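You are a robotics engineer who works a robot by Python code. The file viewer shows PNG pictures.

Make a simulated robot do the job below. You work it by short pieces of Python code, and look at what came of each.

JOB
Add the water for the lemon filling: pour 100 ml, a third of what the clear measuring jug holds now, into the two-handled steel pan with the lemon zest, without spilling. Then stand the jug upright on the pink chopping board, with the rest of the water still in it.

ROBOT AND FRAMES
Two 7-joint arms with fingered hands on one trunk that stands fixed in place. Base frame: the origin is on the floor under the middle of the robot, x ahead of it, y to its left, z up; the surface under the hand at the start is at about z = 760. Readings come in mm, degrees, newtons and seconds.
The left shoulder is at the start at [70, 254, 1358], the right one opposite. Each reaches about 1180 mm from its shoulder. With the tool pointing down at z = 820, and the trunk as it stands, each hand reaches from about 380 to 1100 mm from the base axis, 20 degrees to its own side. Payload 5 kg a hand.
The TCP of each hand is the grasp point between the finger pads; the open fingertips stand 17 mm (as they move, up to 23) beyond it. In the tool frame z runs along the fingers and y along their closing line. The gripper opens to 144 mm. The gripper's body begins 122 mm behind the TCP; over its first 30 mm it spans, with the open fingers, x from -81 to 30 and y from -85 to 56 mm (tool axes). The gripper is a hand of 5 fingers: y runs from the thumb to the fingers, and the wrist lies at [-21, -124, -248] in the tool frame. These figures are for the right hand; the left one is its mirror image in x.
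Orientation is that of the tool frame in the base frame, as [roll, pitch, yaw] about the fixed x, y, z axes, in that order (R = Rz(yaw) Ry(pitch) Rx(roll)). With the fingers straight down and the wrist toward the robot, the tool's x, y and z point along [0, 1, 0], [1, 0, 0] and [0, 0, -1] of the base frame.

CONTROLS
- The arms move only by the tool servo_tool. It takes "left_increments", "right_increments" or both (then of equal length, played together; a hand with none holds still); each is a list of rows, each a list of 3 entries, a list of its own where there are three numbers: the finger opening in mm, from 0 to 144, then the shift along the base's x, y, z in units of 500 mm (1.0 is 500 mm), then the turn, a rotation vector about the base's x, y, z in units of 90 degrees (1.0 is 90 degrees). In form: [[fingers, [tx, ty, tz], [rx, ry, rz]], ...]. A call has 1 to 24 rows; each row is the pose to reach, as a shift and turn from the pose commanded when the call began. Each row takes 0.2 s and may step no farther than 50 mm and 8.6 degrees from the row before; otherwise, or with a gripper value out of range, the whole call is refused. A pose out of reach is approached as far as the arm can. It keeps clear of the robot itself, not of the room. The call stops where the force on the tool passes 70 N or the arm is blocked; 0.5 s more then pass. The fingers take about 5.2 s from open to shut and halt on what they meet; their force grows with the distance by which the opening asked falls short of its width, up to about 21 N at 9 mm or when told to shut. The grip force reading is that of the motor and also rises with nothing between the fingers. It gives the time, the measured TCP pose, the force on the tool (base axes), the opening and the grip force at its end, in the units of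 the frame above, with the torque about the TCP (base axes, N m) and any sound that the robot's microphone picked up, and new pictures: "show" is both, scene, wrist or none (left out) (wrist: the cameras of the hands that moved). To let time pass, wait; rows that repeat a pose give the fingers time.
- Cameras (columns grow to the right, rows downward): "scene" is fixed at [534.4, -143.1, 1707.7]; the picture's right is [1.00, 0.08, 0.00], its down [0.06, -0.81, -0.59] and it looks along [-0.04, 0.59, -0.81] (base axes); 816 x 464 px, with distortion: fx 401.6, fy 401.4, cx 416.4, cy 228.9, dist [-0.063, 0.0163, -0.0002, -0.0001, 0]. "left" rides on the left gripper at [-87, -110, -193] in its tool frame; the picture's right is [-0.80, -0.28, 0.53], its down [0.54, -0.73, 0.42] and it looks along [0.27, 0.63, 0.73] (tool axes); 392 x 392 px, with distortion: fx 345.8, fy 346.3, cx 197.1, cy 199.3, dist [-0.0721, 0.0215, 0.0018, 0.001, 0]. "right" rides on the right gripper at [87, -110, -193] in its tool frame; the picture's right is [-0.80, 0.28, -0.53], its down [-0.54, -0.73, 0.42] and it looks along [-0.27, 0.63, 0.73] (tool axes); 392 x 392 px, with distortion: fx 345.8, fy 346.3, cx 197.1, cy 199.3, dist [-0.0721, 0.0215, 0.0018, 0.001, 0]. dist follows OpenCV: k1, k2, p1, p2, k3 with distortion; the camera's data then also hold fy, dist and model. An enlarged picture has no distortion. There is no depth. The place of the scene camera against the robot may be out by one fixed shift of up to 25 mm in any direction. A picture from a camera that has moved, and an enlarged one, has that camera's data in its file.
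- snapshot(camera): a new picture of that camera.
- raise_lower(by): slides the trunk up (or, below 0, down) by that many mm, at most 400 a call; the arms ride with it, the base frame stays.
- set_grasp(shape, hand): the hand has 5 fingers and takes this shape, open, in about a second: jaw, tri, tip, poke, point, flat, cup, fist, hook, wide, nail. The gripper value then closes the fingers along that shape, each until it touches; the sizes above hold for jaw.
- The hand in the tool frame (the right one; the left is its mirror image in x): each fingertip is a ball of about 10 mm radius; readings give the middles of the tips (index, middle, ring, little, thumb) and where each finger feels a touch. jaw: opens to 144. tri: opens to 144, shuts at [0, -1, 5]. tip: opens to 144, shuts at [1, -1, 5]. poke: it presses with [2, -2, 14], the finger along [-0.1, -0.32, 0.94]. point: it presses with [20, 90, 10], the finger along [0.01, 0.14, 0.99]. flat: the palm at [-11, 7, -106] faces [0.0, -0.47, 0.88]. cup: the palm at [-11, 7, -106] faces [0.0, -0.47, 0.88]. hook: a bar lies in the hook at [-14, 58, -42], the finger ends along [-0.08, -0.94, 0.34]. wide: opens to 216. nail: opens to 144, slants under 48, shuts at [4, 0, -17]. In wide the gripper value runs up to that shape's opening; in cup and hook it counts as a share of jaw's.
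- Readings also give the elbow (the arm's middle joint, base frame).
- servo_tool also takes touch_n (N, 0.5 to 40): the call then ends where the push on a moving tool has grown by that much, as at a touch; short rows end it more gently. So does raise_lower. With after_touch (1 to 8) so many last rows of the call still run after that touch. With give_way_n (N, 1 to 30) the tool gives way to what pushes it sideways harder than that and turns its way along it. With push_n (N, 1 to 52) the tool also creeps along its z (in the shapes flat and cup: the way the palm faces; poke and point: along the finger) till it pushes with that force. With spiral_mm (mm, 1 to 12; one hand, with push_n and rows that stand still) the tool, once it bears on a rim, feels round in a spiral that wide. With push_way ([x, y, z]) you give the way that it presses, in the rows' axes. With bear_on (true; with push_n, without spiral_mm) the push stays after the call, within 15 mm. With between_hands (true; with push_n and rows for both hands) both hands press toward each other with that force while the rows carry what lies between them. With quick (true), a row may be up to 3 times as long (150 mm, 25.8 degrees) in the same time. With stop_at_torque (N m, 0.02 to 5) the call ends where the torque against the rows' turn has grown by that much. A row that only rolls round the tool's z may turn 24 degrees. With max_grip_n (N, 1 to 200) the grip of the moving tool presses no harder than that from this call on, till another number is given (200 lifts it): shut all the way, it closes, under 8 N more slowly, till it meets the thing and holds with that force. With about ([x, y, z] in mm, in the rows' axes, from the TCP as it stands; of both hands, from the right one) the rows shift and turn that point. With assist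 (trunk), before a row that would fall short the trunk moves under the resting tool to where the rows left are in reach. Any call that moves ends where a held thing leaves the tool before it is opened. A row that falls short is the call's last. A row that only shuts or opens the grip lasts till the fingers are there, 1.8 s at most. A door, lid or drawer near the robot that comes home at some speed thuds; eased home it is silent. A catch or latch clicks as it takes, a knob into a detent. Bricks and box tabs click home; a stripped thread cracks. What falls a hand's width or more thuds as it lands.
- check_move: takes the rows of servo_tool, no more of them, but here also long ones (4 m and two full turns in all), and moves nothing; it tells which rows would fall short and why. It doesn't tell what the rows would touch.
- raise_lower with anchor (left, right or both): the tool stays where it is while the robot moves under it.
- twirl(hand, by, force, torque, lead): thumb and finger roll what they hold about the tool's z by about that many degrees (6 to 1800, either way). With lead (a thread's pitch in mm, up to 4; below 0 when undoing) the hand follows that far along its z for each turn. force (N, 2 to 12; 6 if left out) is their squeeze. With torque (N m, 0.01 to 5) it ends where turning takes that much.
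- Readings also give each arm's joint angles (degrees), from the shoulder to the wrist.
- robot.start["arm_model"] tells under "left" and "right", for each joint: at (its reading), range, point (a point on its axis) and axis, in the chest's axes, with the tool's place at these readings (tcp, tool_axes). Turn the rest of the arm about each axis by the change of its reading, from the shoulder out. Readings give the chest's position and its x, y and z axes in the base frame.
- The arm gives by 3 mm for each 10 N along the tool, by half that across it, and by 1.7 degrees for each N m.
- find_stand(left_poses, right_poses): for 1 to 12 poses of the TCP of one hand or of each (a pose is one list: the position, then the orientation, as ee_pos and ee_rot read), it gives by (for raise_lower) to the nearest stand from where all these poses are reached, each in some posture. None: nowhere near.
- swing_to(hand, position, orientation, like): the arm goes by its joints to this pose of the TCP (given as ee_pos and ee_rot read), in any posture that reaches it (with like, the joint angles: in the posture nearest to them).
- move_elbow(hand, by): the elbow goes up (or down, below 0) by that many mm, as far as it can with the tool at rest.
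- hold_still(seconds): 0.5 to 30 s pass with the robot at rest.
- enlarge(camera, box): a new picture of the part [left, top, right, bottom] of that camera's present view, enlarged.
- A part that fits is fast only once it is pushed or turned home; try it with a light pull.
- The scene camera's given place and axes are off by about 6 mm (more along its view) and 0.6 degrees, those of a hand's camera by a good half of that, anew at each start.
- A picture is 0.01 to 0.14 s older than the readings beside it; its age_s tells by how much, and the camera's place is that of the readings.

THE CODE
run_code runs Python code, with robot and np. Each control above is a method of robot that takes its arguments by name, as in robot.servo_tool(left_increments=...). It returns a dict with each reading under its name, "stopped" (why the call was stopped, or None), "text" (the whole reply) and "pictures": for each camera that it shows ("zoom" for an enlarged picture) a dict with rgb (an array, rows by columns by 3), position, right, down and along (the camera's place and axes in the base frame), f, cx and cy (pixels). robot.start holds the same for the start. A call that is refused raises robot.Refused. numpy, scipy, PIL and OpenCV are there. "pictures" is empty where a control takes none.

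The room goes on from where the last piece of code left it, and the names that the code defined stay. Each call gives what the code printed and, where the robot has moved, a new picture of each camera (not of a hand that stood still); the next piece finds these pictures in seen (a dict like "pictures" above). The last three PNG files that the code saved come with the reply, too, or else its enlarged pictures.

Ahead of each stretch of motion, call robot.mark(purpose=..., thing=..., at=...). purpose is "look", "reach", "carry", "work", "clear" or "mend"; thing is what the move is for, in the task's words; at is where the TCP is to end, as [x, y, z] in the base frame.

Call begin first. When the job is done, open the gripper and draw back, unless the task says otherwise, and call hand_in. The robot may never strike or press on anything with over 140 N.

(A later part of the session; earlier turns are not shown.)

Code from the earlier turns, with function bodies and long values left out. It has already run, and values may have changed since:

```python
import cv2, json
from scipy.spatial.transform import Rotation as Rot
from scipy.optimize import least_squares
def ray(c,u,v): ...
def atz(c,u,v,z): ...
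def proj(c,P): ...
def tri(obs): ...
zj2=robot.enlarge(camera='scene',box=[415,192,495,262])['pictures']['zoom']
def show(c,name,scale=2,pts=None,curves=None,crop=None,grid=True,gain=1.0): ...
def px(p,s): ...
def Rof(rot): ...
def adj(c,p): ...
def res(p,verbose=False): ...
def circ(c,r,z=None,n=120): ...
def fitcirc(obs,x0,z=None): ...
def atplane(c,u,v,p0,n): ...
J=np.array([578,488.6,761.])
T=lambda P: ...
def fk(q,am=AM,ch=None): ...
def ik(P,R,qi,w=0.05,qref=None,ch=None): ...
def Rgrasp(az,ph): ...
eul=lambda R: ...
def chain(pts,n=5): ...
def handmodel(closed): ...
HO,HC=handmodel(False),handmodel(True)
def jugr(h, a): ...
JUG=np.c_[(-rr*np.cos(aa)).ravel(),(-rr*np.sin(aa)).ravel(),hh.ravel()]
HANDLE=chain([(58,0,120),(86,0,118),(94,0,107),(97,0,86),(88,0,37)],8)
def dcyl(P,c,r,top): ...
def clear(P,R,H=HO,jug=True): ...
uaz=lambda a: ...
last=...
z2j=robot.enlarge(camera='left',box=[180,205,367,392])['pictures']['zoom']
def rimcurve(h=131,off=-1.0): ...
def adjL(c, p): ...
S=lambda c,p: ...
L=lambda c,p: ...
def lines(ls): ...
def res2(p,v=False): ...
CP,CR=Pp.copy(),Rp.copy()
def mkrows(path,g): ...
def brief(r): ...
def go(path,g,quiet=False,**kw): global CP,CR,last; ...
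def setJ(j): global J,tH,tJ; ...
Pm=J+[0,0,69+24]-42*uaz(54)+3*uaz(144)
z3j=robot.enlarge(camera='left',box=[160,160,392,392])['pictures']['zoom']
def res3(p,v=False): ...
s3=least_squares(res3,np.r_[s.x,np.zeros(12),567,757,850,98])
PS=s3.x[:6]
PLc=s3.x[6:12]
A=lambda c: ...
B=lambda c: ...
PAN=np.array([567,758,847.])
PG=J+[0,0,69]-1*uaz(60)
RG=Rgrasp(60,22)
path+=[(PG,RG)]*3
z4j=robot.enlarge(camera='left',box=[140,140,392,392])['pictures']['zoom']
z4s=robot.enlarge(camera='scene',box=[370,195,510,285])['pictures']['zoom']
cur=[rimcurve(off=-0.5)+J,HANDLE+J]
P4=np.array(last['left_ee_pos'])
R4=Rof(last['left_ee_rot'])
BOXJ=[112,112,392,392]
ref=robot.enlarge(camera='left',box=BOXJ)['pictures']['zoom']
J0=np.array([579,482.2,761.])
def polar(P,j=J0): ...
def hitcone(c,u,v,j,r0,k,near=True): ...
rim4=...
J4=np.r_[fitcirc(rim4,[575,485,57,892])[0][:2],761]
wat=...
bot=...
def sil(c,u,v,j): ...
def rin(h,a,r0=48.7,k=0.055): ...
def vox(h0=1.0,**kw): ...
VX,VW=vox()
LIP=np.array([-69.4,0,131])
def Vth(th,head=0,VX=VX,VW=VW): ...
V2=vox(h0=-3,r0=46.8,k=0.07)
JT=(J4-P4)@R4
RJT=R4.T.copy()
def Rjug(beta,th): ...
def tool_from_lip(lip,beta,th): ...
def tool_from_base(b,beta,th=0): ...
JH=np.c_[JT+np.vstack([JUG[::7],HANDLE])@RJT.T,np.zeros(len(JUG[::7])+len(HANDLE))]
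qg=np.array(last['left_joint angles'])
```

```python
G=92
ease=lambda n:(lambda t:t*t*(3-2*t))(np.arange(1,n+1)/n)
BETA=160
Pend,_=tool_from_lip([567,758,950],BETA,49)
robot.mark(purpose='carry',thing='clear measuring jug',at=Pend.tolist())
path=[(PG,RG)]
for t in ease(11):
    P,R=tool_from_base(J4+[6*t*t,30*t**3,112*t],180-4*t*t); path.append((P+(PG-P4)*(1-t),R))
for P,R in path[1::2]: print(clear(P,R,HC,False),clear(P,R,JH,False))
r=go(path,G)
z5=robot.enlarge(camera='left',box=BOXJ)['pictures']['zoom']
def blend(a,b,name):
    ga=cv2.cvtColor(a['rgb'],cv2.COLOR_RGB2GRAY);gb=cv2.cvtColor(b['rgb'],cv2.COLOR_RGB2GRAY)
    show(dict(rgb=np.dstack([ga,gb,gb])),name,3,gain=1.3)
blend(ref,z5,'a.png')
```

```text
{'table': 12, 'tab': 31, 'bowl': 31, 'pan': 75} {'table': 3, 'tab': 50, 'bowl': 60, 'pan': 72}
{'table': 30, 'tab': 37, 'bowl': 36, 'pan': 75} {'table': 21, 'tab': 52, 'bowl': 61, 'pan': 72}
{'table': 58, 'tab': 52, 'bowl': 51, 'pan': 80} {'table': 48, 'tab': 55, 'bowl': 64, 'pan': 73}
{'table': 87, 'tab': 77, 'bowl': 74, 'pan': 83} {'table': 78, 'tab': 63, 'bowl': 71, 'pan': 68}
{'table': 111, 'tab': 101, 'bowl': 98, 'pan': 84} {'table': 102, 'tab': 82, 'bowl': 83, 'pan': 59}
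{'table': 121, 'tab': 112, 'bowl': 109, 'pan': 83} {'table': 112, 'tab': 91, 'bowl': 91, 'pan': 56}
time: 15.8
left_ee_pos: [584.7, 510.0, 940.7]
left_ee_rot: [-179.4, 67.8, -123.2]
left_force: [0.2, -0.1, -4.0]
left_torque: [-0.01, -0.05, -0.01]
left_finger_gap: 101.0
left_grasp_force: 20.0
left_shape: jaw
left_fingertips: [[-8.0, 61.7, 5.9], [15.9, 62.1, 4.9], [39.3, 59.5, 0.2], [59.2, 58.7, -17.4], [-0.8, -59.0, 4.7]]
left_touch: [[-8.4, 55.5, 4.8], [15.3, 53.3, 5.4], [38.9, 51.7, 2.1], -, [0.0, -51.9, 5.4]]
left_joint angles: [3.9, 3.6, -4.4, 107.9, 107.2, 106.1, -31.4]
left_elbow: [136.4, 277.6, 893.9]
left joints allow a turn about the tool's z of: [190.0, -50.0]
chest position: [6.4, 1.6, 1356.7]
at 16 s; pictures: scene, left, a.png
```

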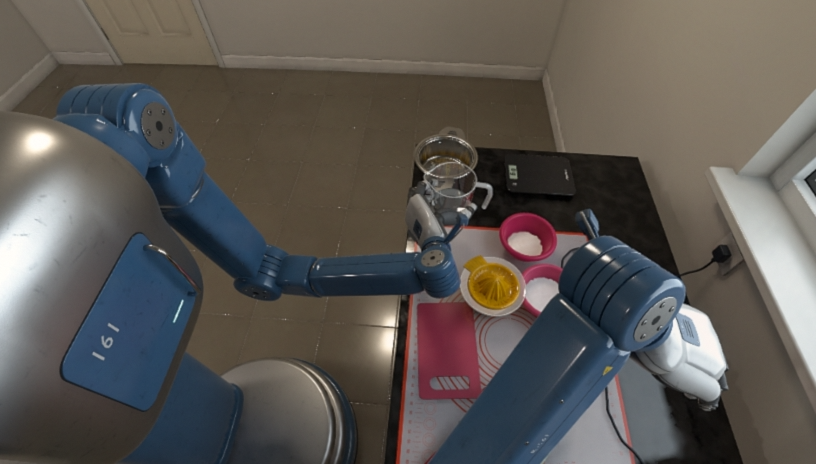

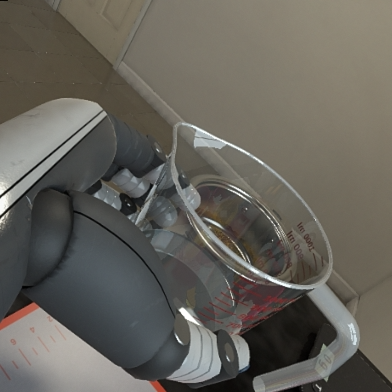

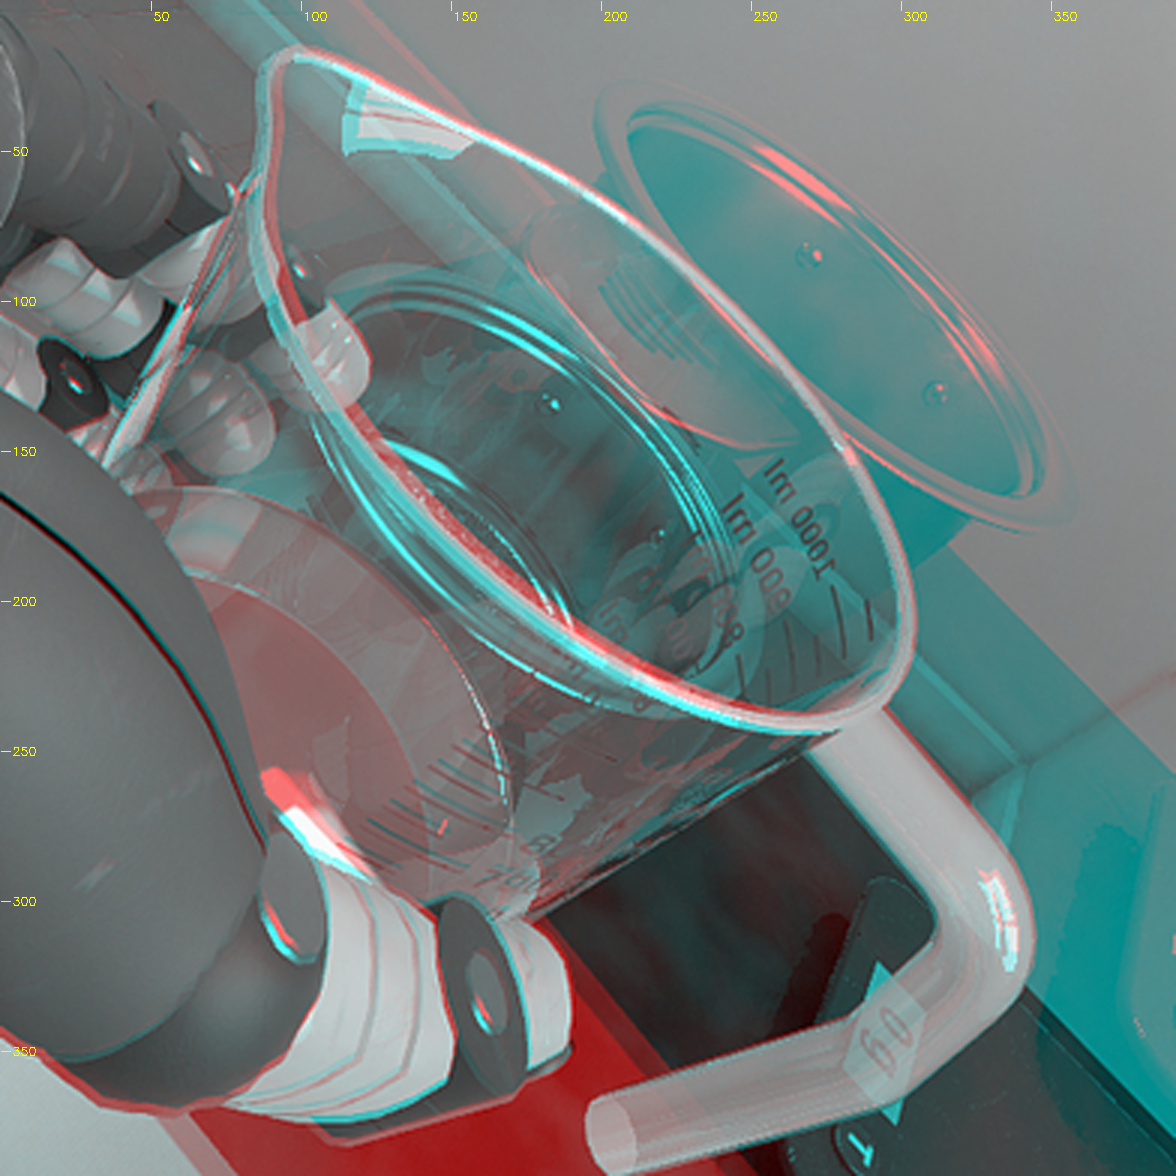

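```python
LIPW=np.array([567,758,952.])
Pe,Re=tool_from_lip(LIPW,BETA,47); Ps=CP.copy()
sm=lambda t:(lambda u:u*u*(3-2*u))(np.clip(t,0,1))
path=[]
for t in np.arange(1,25)/24:
    a=sm(t/0.85); b=sm((t-0.2)/0.8)
    P=Ps+(Pe-Ps)*a; P[2]=Ps[2]+(Pe[2]-Ps[2])*sm(t/0.5)
    path.append((P,Rjug(176+(BETA-176)*a,47*b)@RJT.T))
cl=[(clear(P,R,HC,False)['pan'],clear(P,R,JH,False)['pan']) for P,R in path]; print(cl)
ck=robot.check_move(left_increments=mkrows(path,G))['text']; print(ck)
if min(map(min,cl))>10 and ck.startswith('every row'):
    r=go(path,G)
    z6=robot.enlarge(camera='left',box=BOXJ)['pictures']['zoom']
    BOXS=[400,100,530,200]
    z6s=robot.enlarge(camera='scene',box=BOXS)['pictures']['zoom']
    blend(ref,z6,'a.png'); show(z6,'b.png',3,gain=1.3); show(z6s,'c.png',2)
```

```text
[(82, 55), (79, 53), (75, 49), (70, 46), (65, 42), (62, 39), (59, 39), (54, 40), (49, 39), (47, 36), (45, 34), (40, 31), (35, 29), (32, 27), (30, 26), (27, 25), (23, 25), (19, 25), (16, 25), (14, 26), (12, 27), (11, 28), (10, 29), (10, 29)]
every row is in reach
left fingertips at the last pose, as now bent (base frame): [[633.0, 772.0, 930.0], [641.0, 759.0, 911.0], [648.0, 743.0, 895.0], [642.0, 723.0, 877.0], [681.0, 686.0, 1000.0]]
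at 16 s; pictures: scene
```

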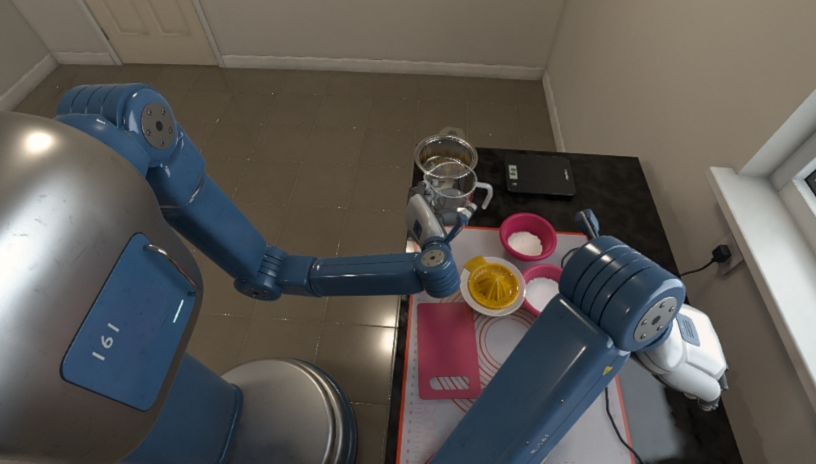

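```python
HC=np.vstack([HC,chain([(60,40,-112,13),(61,70,-70,12),(60,68,-38,11),(59,59,-17,10)])])
LIPW=np.array([567,758,957.])
Pe,Re=tool_from_lip(LIPW,BETA,47); path=[]
for t in np.arange(1,25)/24:
    a=sm(t/0.85); b=sm((t-0.2)/0.8)
    P=Ps+(Pe-Ps)*a; P[2]=Ps[2]+(Pe[2]-Ps[2])*sm(t/0.5)
    path.append((P,Rjug(176+(BETA-176)*a,47*b)@RJT.T))
cl=[(clear(P,R,HC,False)['pan'],clear(P,R,JH,False)['pan']) for P,R in path]; print(cl)
if min(map(min,cl))>=3:
    r=go(path,G)
    z6=robot.enlarge(camera='left',box=BOXJ)['pictures']['zoom']
    BOXS=[400,100,530,200]
    z6s=robot.enlarge(camera='scene',box=BOXS)['pictures']['zoom']
    blend(ref,z6,'a.png'); show(z6,'b.png',3,gain=1.3); show(z6s,'c.png',2)
```

```text
[(82, 55), (79, 53), (75, 50), (71, 47), (67, 43), (64, 42), (60, 42), (55, 43), (52, 44), (51, 41), (47, 39), (41, 36), (37, 34), (33, 32), (29, 31), (25, 30), (21, 30), (17, 30), (14, 30), (11, 31), (9, 32), (7, 33), (6, 33), (6, 34)]
time: 21.6
left_ee_pos: [654.7, 723.7, 966.3]
left_ee_rot: [-82.9, 50.4, -50.8]
left_force: [-0.1, -0.6, -3.9]
left_torque: [0.01, 0.04, -0.03]
left_finger_gap: 102.4
left_grasp_force: 21.7
left_shape: jaw
left_fingertips: [[-8.0, 61.7, 5.9], [15.9, 62.1, 4.9], [38.2, 57.8, -0.3], [61.0, 58.7, -17.6], [-0.8, -59.0, 4.7]]
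left_touch: [[-7.6, 55.5, 5.4], [15.3, 53.8, 4.8], [38.3, 51.1, 1.7], -, [-0.9, -51.5, 5.0]]
left_joint angles: [-1.2, 14.5, 18.2, 105.9, 139.4, 61.0, 1.2]
left_elbow: [95.0, 383.3, 906.9]
left joints allow a turn about the tool's z of: [360.0, -20.0]
chest position: [6.6, 3.7, 1357.4]
at 22 s; pictures: scene, left, a.png, b.png, c.png
```

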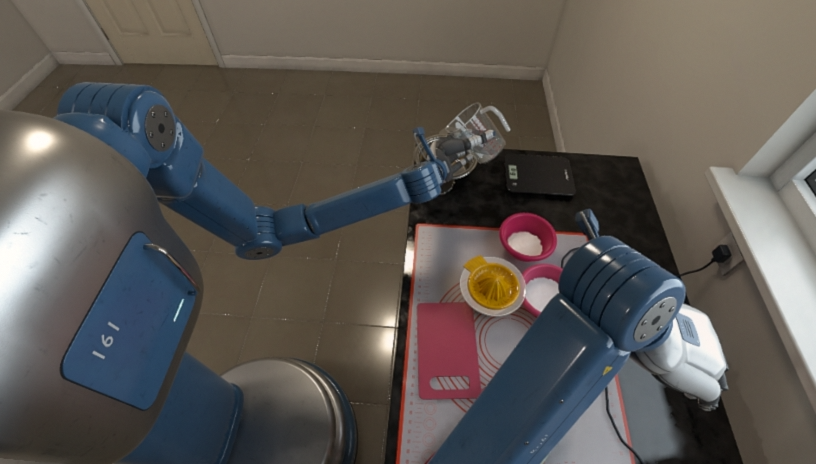

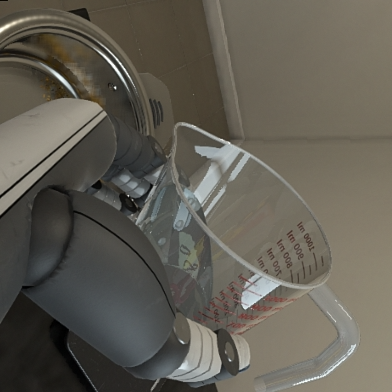

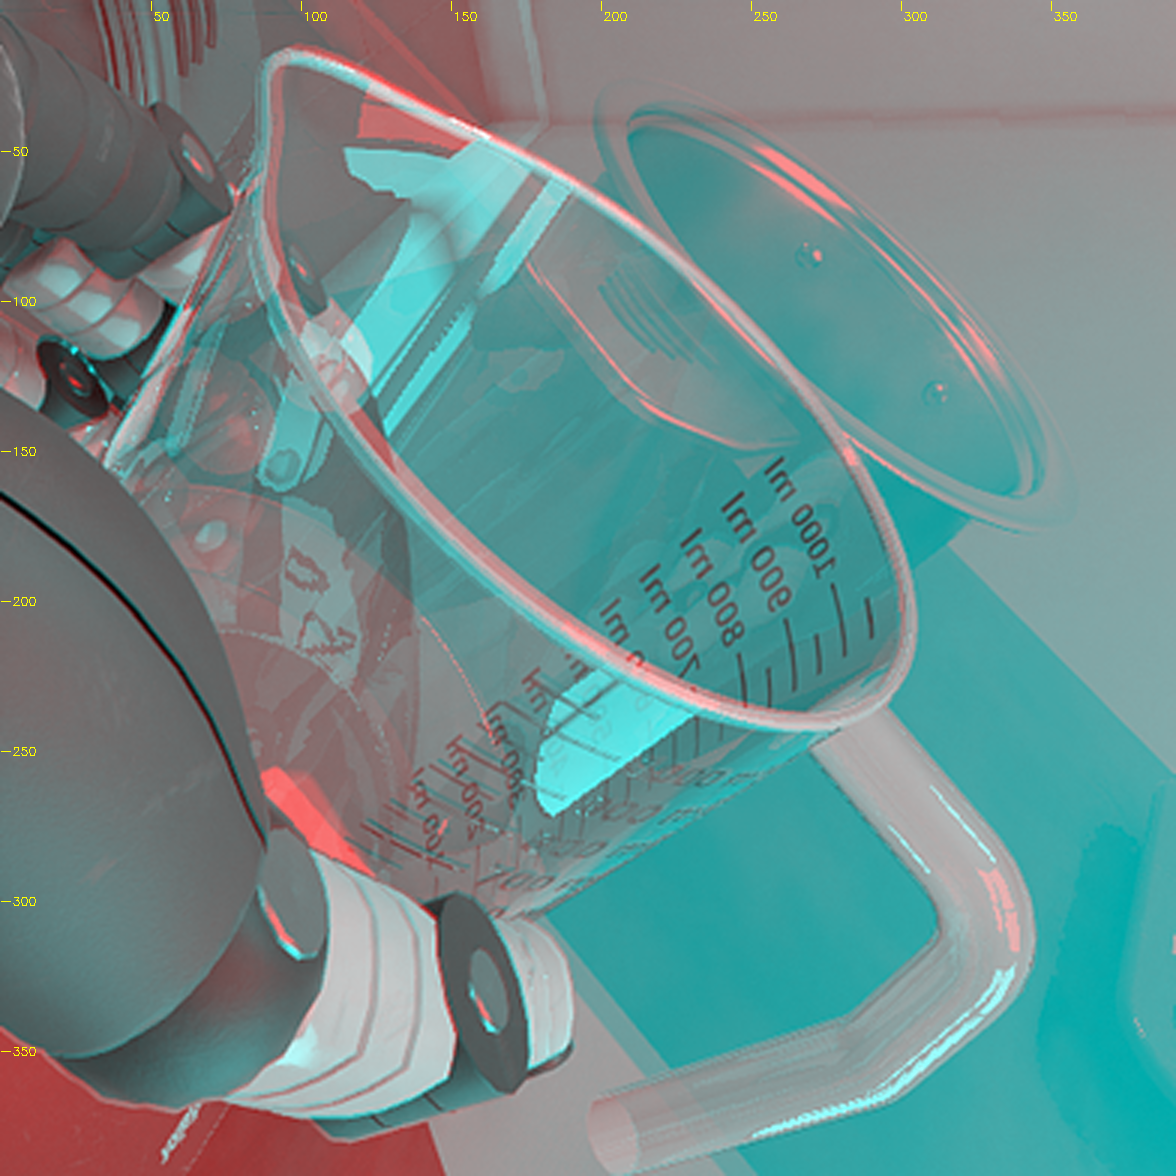

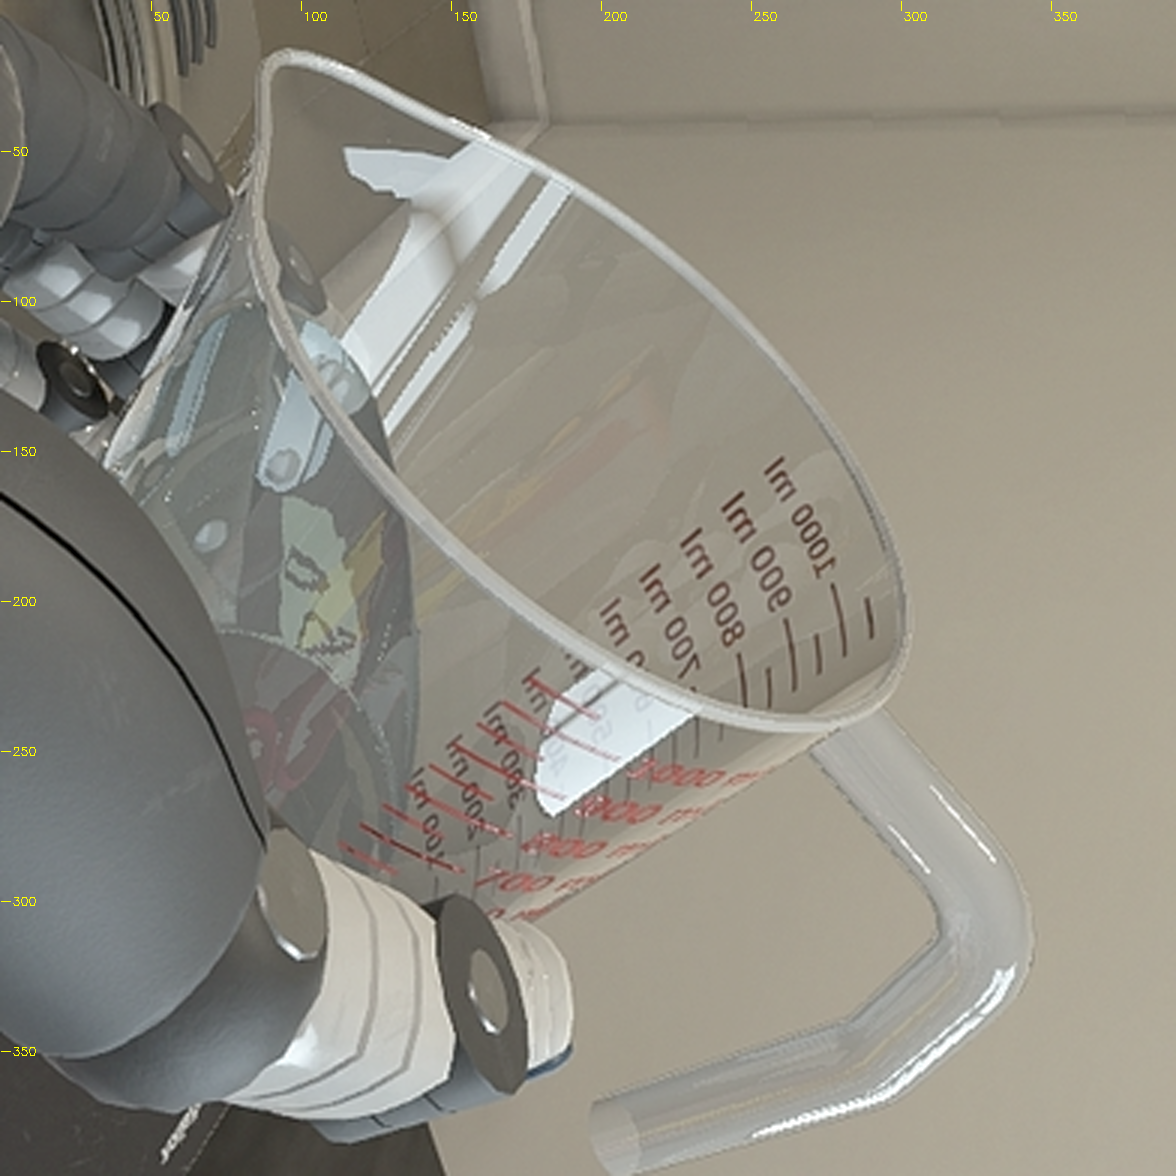

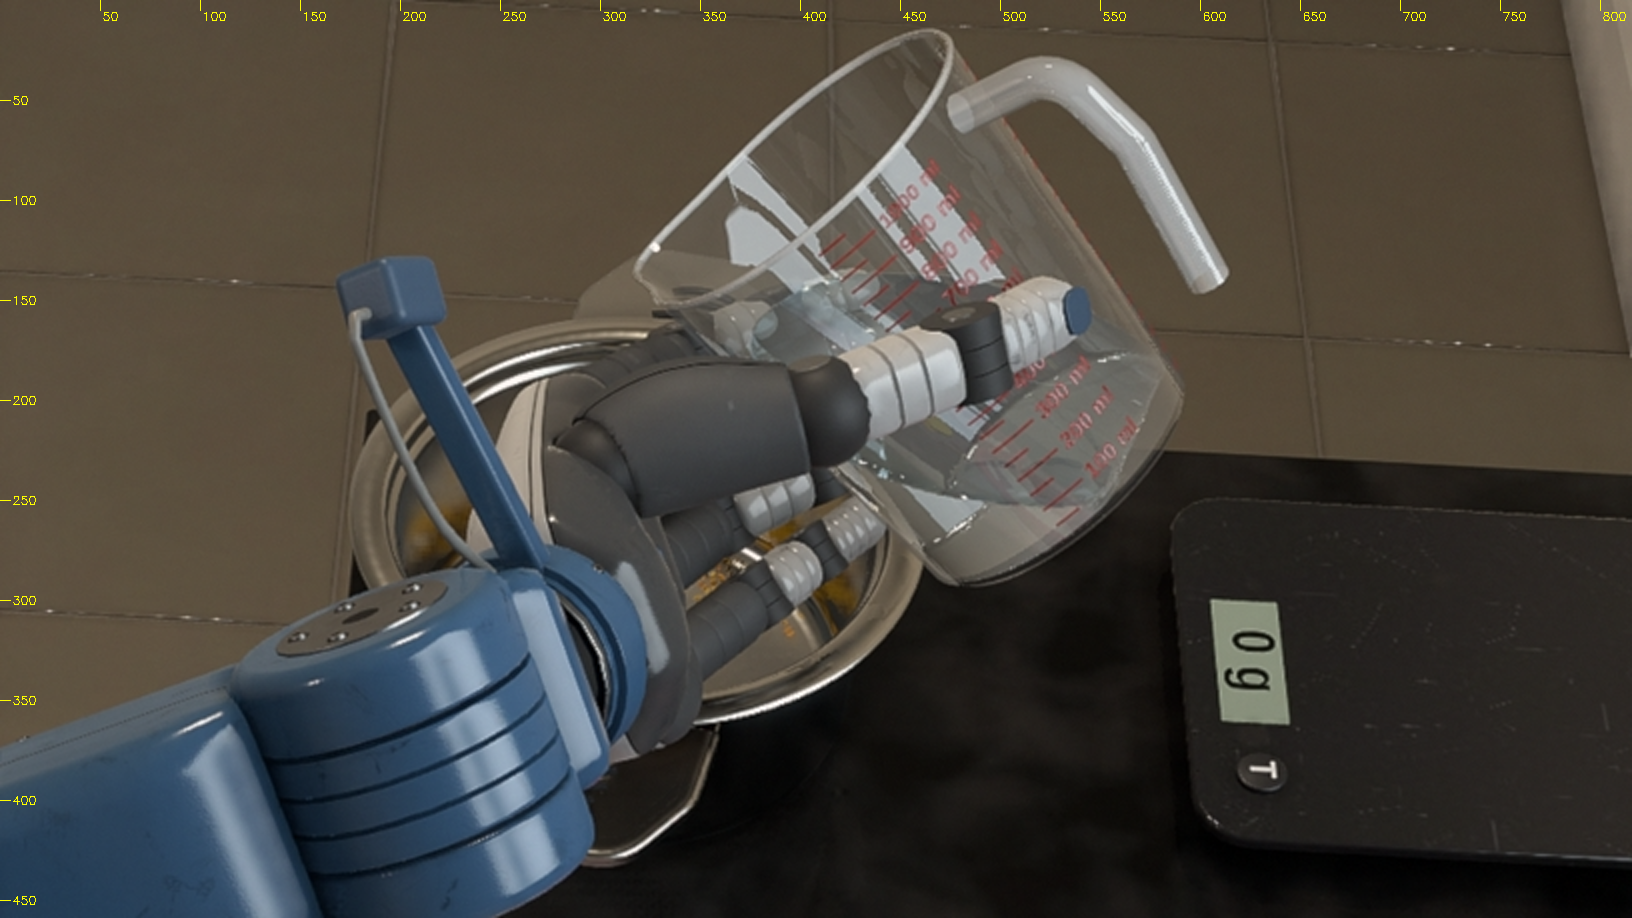

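```python
robot.mark(purpose='work',thing='pour 100 ml from the jug into the steel pan',at=tool_from_lip([567,758,945],BETA,60)[0].tolist())
W0=[]
for i in range(2):
    r=robot.hold_still(seconds=4); W0.append(r['left_mean force']); last=r
brief(r); print(W0)
z6=robot.enlarge(camera='left',box=BOXJ)['pictures']['zoom']
BOXS=[425,100,525,175]
z6s=robot.enlarge(camera='scene',box=BOXS)['pictures']['zoom']
# jug features (jug frame) from the reference picture
cr=B(ref)
FE=[hitcone(cr,*px(p,3),J4,49.3,0.068) for p in [(541,674),(606,714),(626,755),(368,820),(469,867),(402,867)]]
FE+=[hitcone(cr,*px(p,3),J4,49.3,0.068,False) for p in [(837,587),(790,620),(776,460),(647,566)]]
FE+=[atplane(cr,*px((611,1135),3),J4,[0,1,0])-J4, atz(cr,*px((286,55),3),891.8)-J4]
FE=np.array(FE); print(FE)
def jugpose(r,d=np.zeros(6)):
    P=np.array(r['left_ee_pos']);R=Rof(r['left_ee_rot']); D=Rot.from_rotvec(np.radians(d[3:])).as_matrix()
    Rj=R@RJT; c=np.array([0,0,69.]); return P+R@JT+Rj@(d[:3]+c-D@c),Rj@D
def fitpose(c,r,pts):
    q=np.array([px(p,3) for p in pts])
    def f(d):
        o,Rj=jugpose(r,d); return np.r_[(proj(B(c),o+FE@Rj.T)-q).ravel()/0.5,d[:3]/1,d[3:]/2]
    s=least_squares(f,np.zeros(6)); return s.x,s.cost
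D6,cost=fitpose(z6,last,[(531,679),(598,718),(620,760),(360,825),(464,873),(397,874),(833,586),(786,619),(773,459),(646,565),(276,60)][:10]+[(614,1140),(276,60)]); print(D6,cost)
def waterline(o,Rj,V=None,lev=None):
    up=Rj[2]
    if lev is None:
        s=VX@up; i=np.argsort(s); lev=s[i][np.searchsorted(np.cumsum(VW[i]),V)]
    pts=[]; h=np.linspace(1,131,521)
    for a in np.linspace(-np.pi,np.pi,180,endpoint=False):
        r=rin(h,a); Q=np.c_[-r*np.cos(a),-r*np.sin(a),h]; f=Q@up-lev
        for k in np.nonzero(f[:-1]*f[1:]<0)[0]: pts.append(Q[k])
    for y in np.linspace(-48,48,40):
        x=(lev-up[1]*y-up[2]*1)/up[0]
        if np.hypot(x,y)<48.7: pts.append([x,y,1])
    return o+np.array(pts)@Rj.T,lev
def state(r,d):
    o,Rj=jugpose(r,d); up=Rj[2]
    print('tilt %.2f side %.2f'%(np.degrees(np.arctan2(up[0],up[2])),np.degrees(np.arcsin(up[1]))),'lip',o+Rj@LIP,'capacity',round(VW[VX@up<LIP@up].sum())); return o,Rj
o,Rj=state(last,D6); wl,lev=waterline(o,Rj,300)
drop=o+Rj@LIP+np.outer(np.linspace(0,190,40),[0,0,-1])
cur=[wl,o+rimcurve(off=-.5)@Rj.T,o+circ([0,0,1],48.7)@Rj.T,drop,circ(PAN,98)]
show(B(z6),'a.png',3,curves=cur,gain=1.3); show(A(z6s),'b.png',2,curves=cur)
sn=robot.snapshot(camera='left')['pictures']['left']; show(B(sn),'c.png',3,curves=cur,gain=1.3)
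```

```text
time: 29.6
left_ee_pos: [654.7, 723.7, 966.2]
left_ee_rot: [-82.9, 50.4, -50.8]
left_force: [-0.1, -1.1, -4.1]
left_mean force: [-0.11, -0.15, -3.94]
left_torque: [0.03, 0.06, 0.01]
left_finger_gap: 100.2
left_grasp_force: 19.6
left_shape: jaw
left_fingertips: [[-8.0, 61.7, 5.9], [15.4, 62.4, 4.2], [39.8, 58.5, 0.1], [61.0, 58.7, -17.6], [-0.8, -59.0, 4.7]]
left_touch: [[-8.1, 55.1, 4.9], [15.4, 54.6, 4.5], [37.0, 51.0, 1.8], -, [-1.1, -49.6, 5.1]]
left_joint angles: [-1.2, 14.5, 18.2, 105.8, 139.3, 61.0, 1.2]
left_elbow: [95.0, 383.3, 906.9]
chest position: [6.6, 3.7, 1357.4]
[[0.0, 0.08, -3.87], [-0.11, -0.15, -3.94]]
[[ 24.35 -52.35 124.03]
 [ 32.54 -47.69 124.05]
 [ 37.85 -43.17 119.25]
 [ 23.63 -49.82  85.9 ]
 [ 36.74 -41.19  86.65]
 [ 31.08 -45.13  80.89]
 [ 44.38  36.27 117.97]
 [ 43.8   35.88 107.7 ]
 [ 22.46  52.79 118.7 ]
 [ 21.3   50.85  85.73]
 [ 87.14   0.    36.39]
 [-72.58  -5.25 130.8 ]]
[ 1.78 -0.6   1.28  0.38 -0.65  0.06] 8.562191313115537
tilt 47.43 side 0.04 lip [566.98 757.87 957.45] capacity 449
at 30 s; pictures: scene, a.png, b.png, c.png
```

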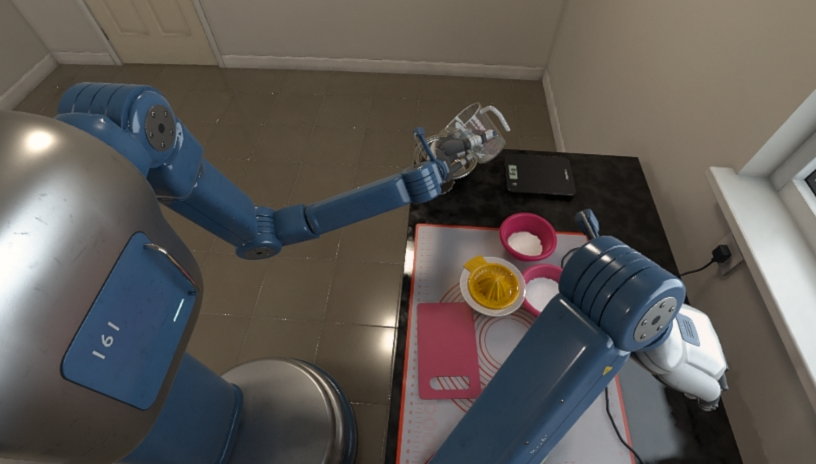

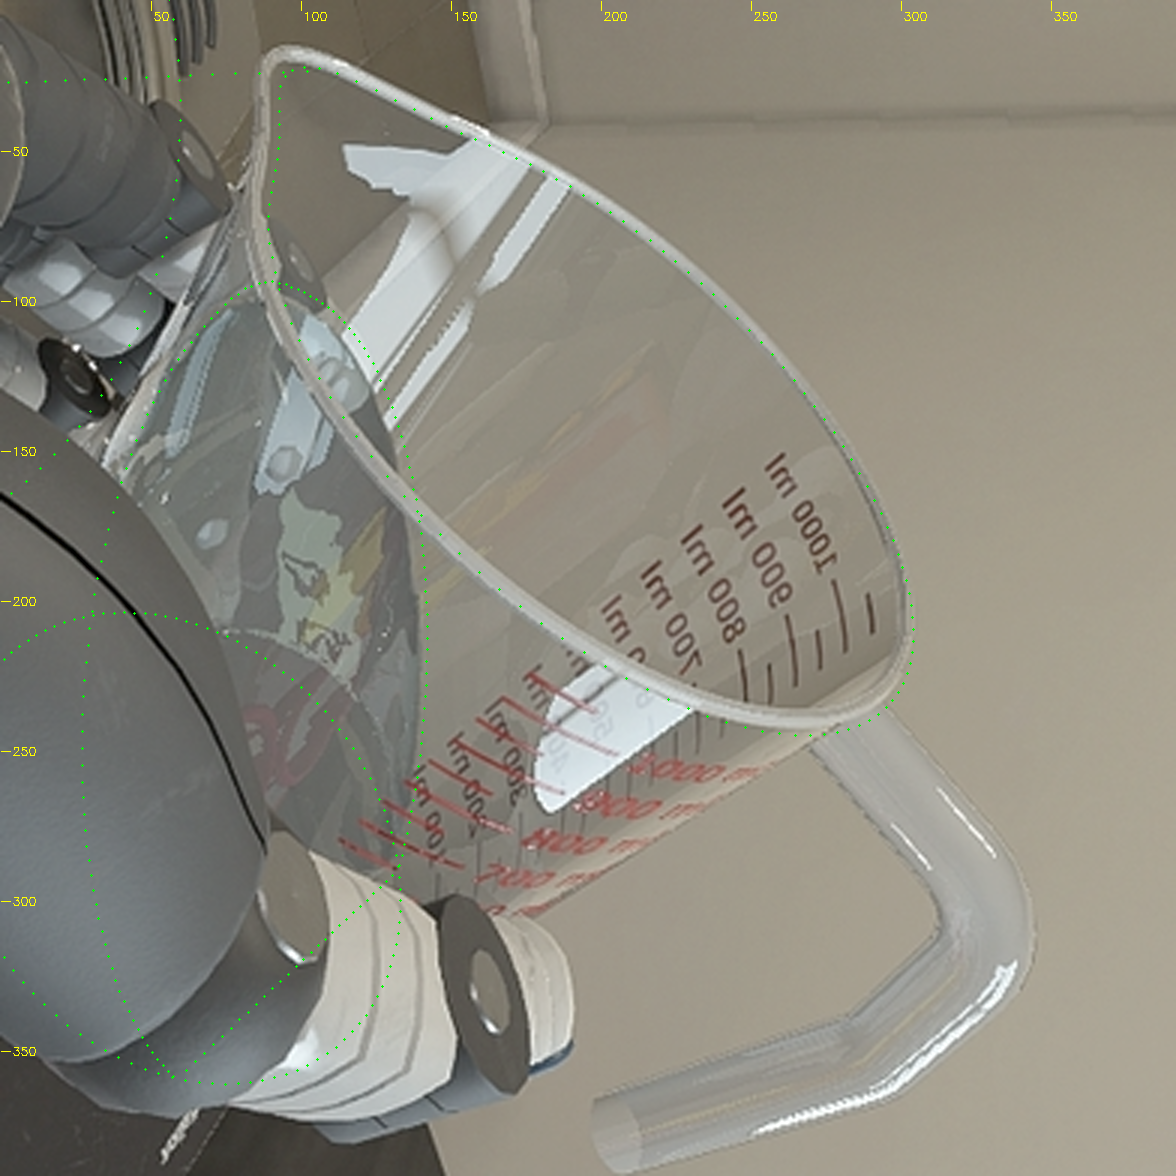

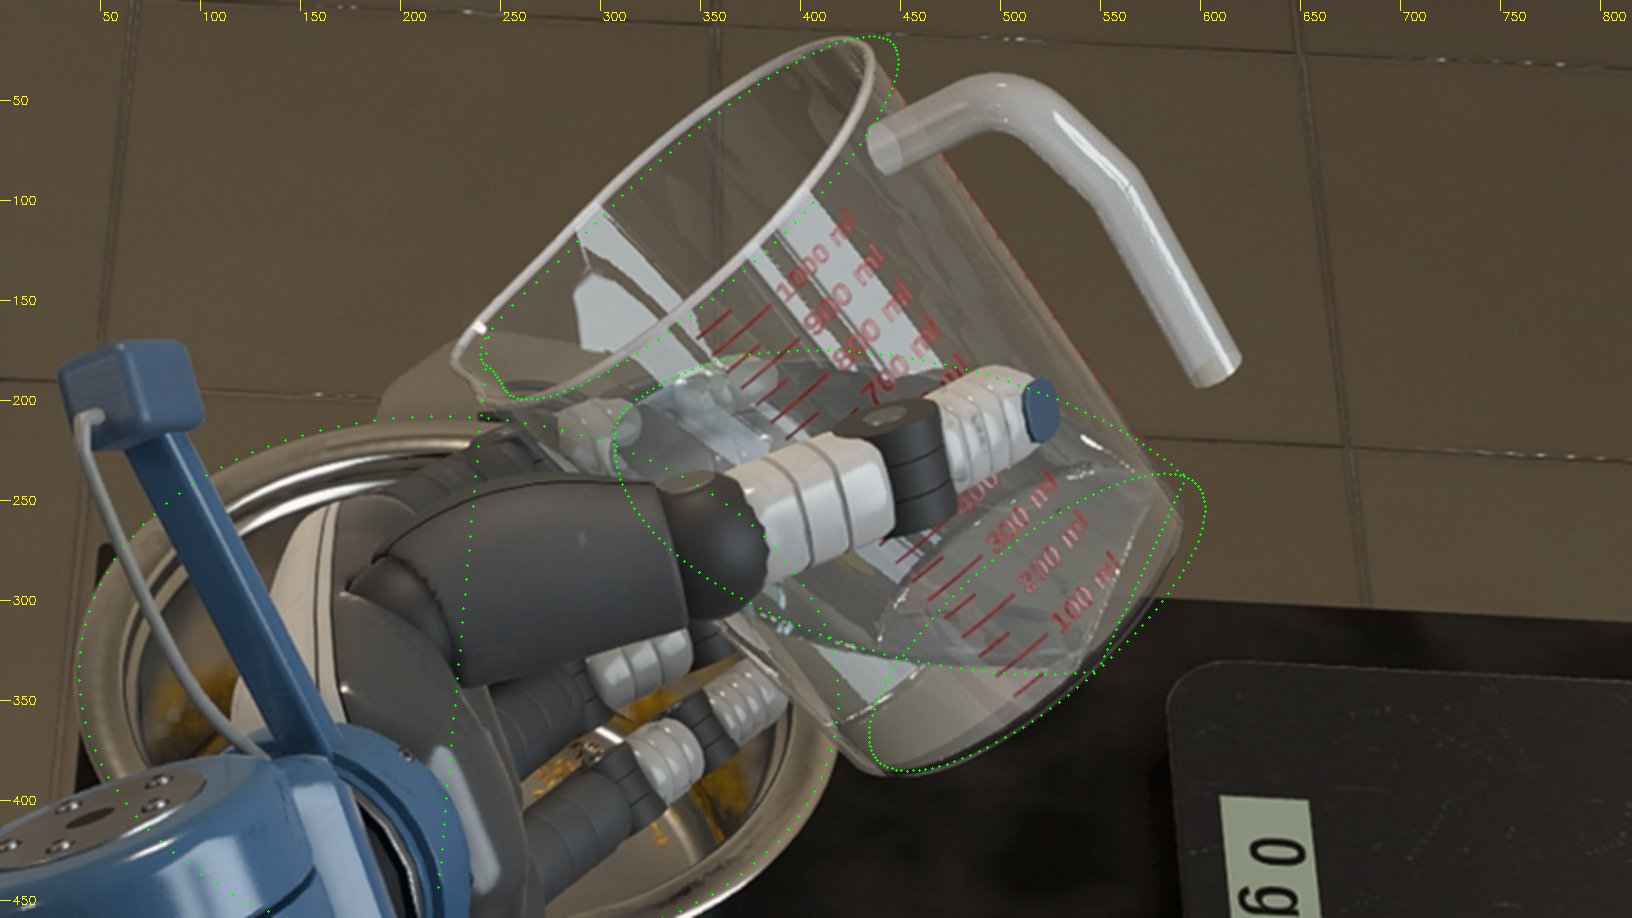

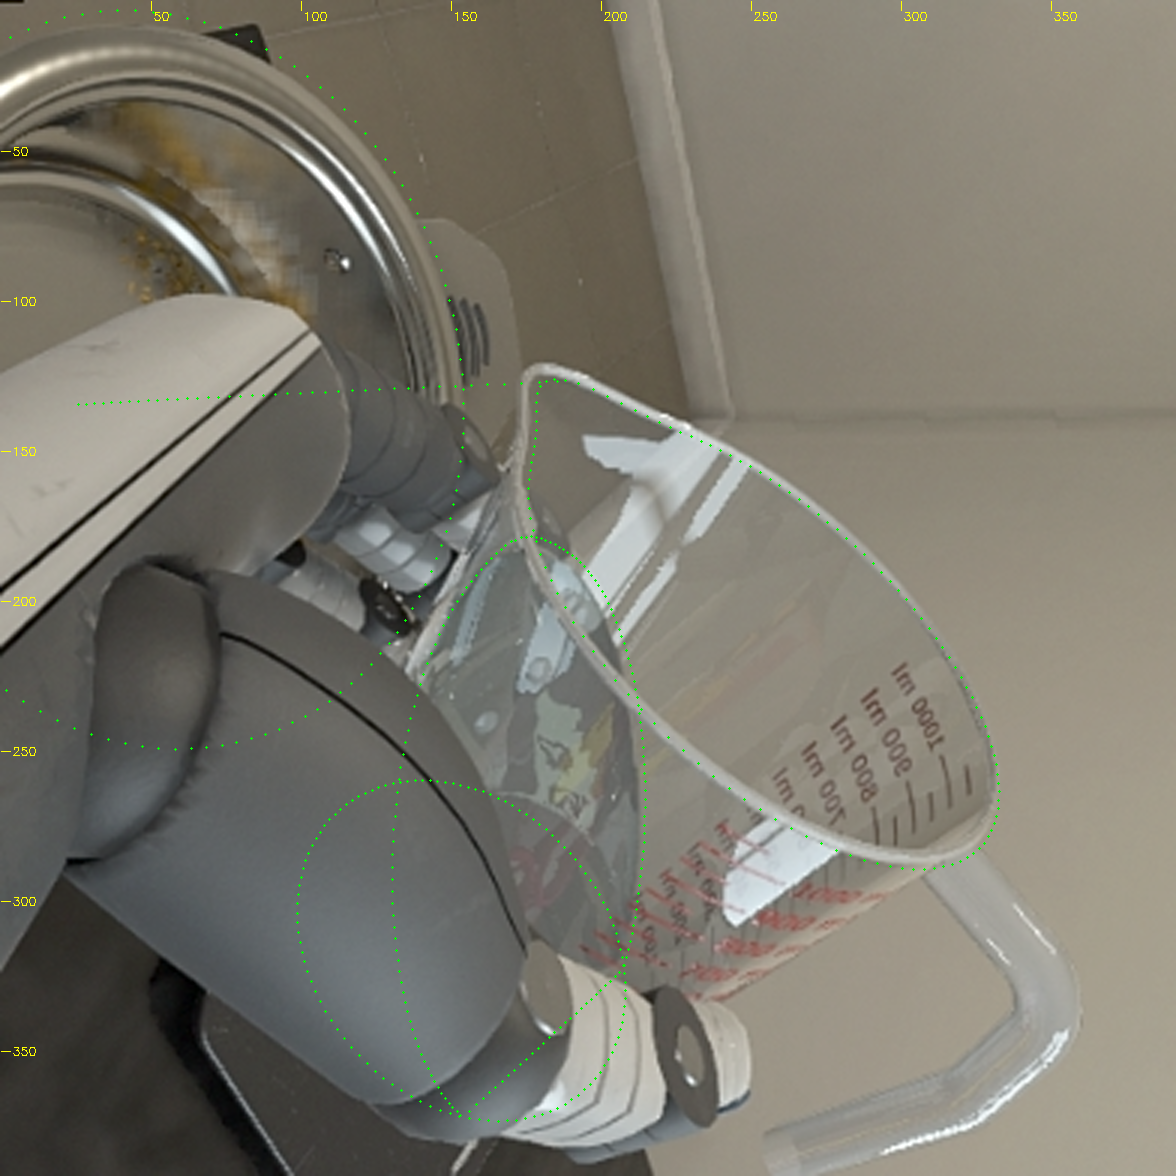

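```python
def pourpose(th): return tool_from_lip([569,757,np.interp(th,[47,55,62],[957,951,947])],BETA,th)
ths=[48,49.8,51.6,53,54.1,55,55.7,56.4,57,57.5,57.8,58]
r=go([pourpose(t) for t in ths],G,quiet=True)
za1=robot.enlarge(camera='left',box=[60,60,260,260])['pictures']['zoom']
r=robot.hold_still(seconds=3); last=r; brief(r)
z7=robot.enlarge(camera='left',box=BOXJ)['pictures']['zoom']
z7s=robot.enlarge(camera='scene',box=BOXS)['pictures']['zoom']
state(last,D6)
show(za1,'a.png',2,gain=1.3); show(z7,'b.png',3,gain=1.3); show(z7s,'c.png',2)
```

```text
time: 35.5
left_ee_pos: [653.1, 722.1, 977.0]
left_ee_rot: [-74.9, 40.7, -44.9]
left_force: [-0.5, -0.6, -2.7]
left_mean force: [-0.14, 0.05, -3.5]
left_torque: [0.01, 0.02, 0.03]
left_finger_gap: 100.3
left_grasp_force: 19.6
left_shape: jaw
left_fingertips: [[-8.0, 61.7, 5.9], [16.1, 61.9, 4.5], [39.8, 58.5, 0.1], [61.0, 58.7, -17.6], [-0.2, -57.9, 5.1]]
left_touch: [[-8.6, 55.2, 4.7], [14.9, 53.6, 3.9], [38.6, 51.0, 2.0], -, [-0.8, -50.6, 4.8]]
left_joint angles: [-1.4, 12.1, 20.6, 106.4, 139.5, 54.9, 9.3]
left_elbow: [94.9, 364.1, 901.3]
chest position: [6.6, 3.6, 1357.4]
tilt 58.61 side 0.39 lip [568.6  754.96 950.18] capacity 220
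at 35 s; pictures: scene, left, a.png, b.png, c.png
```

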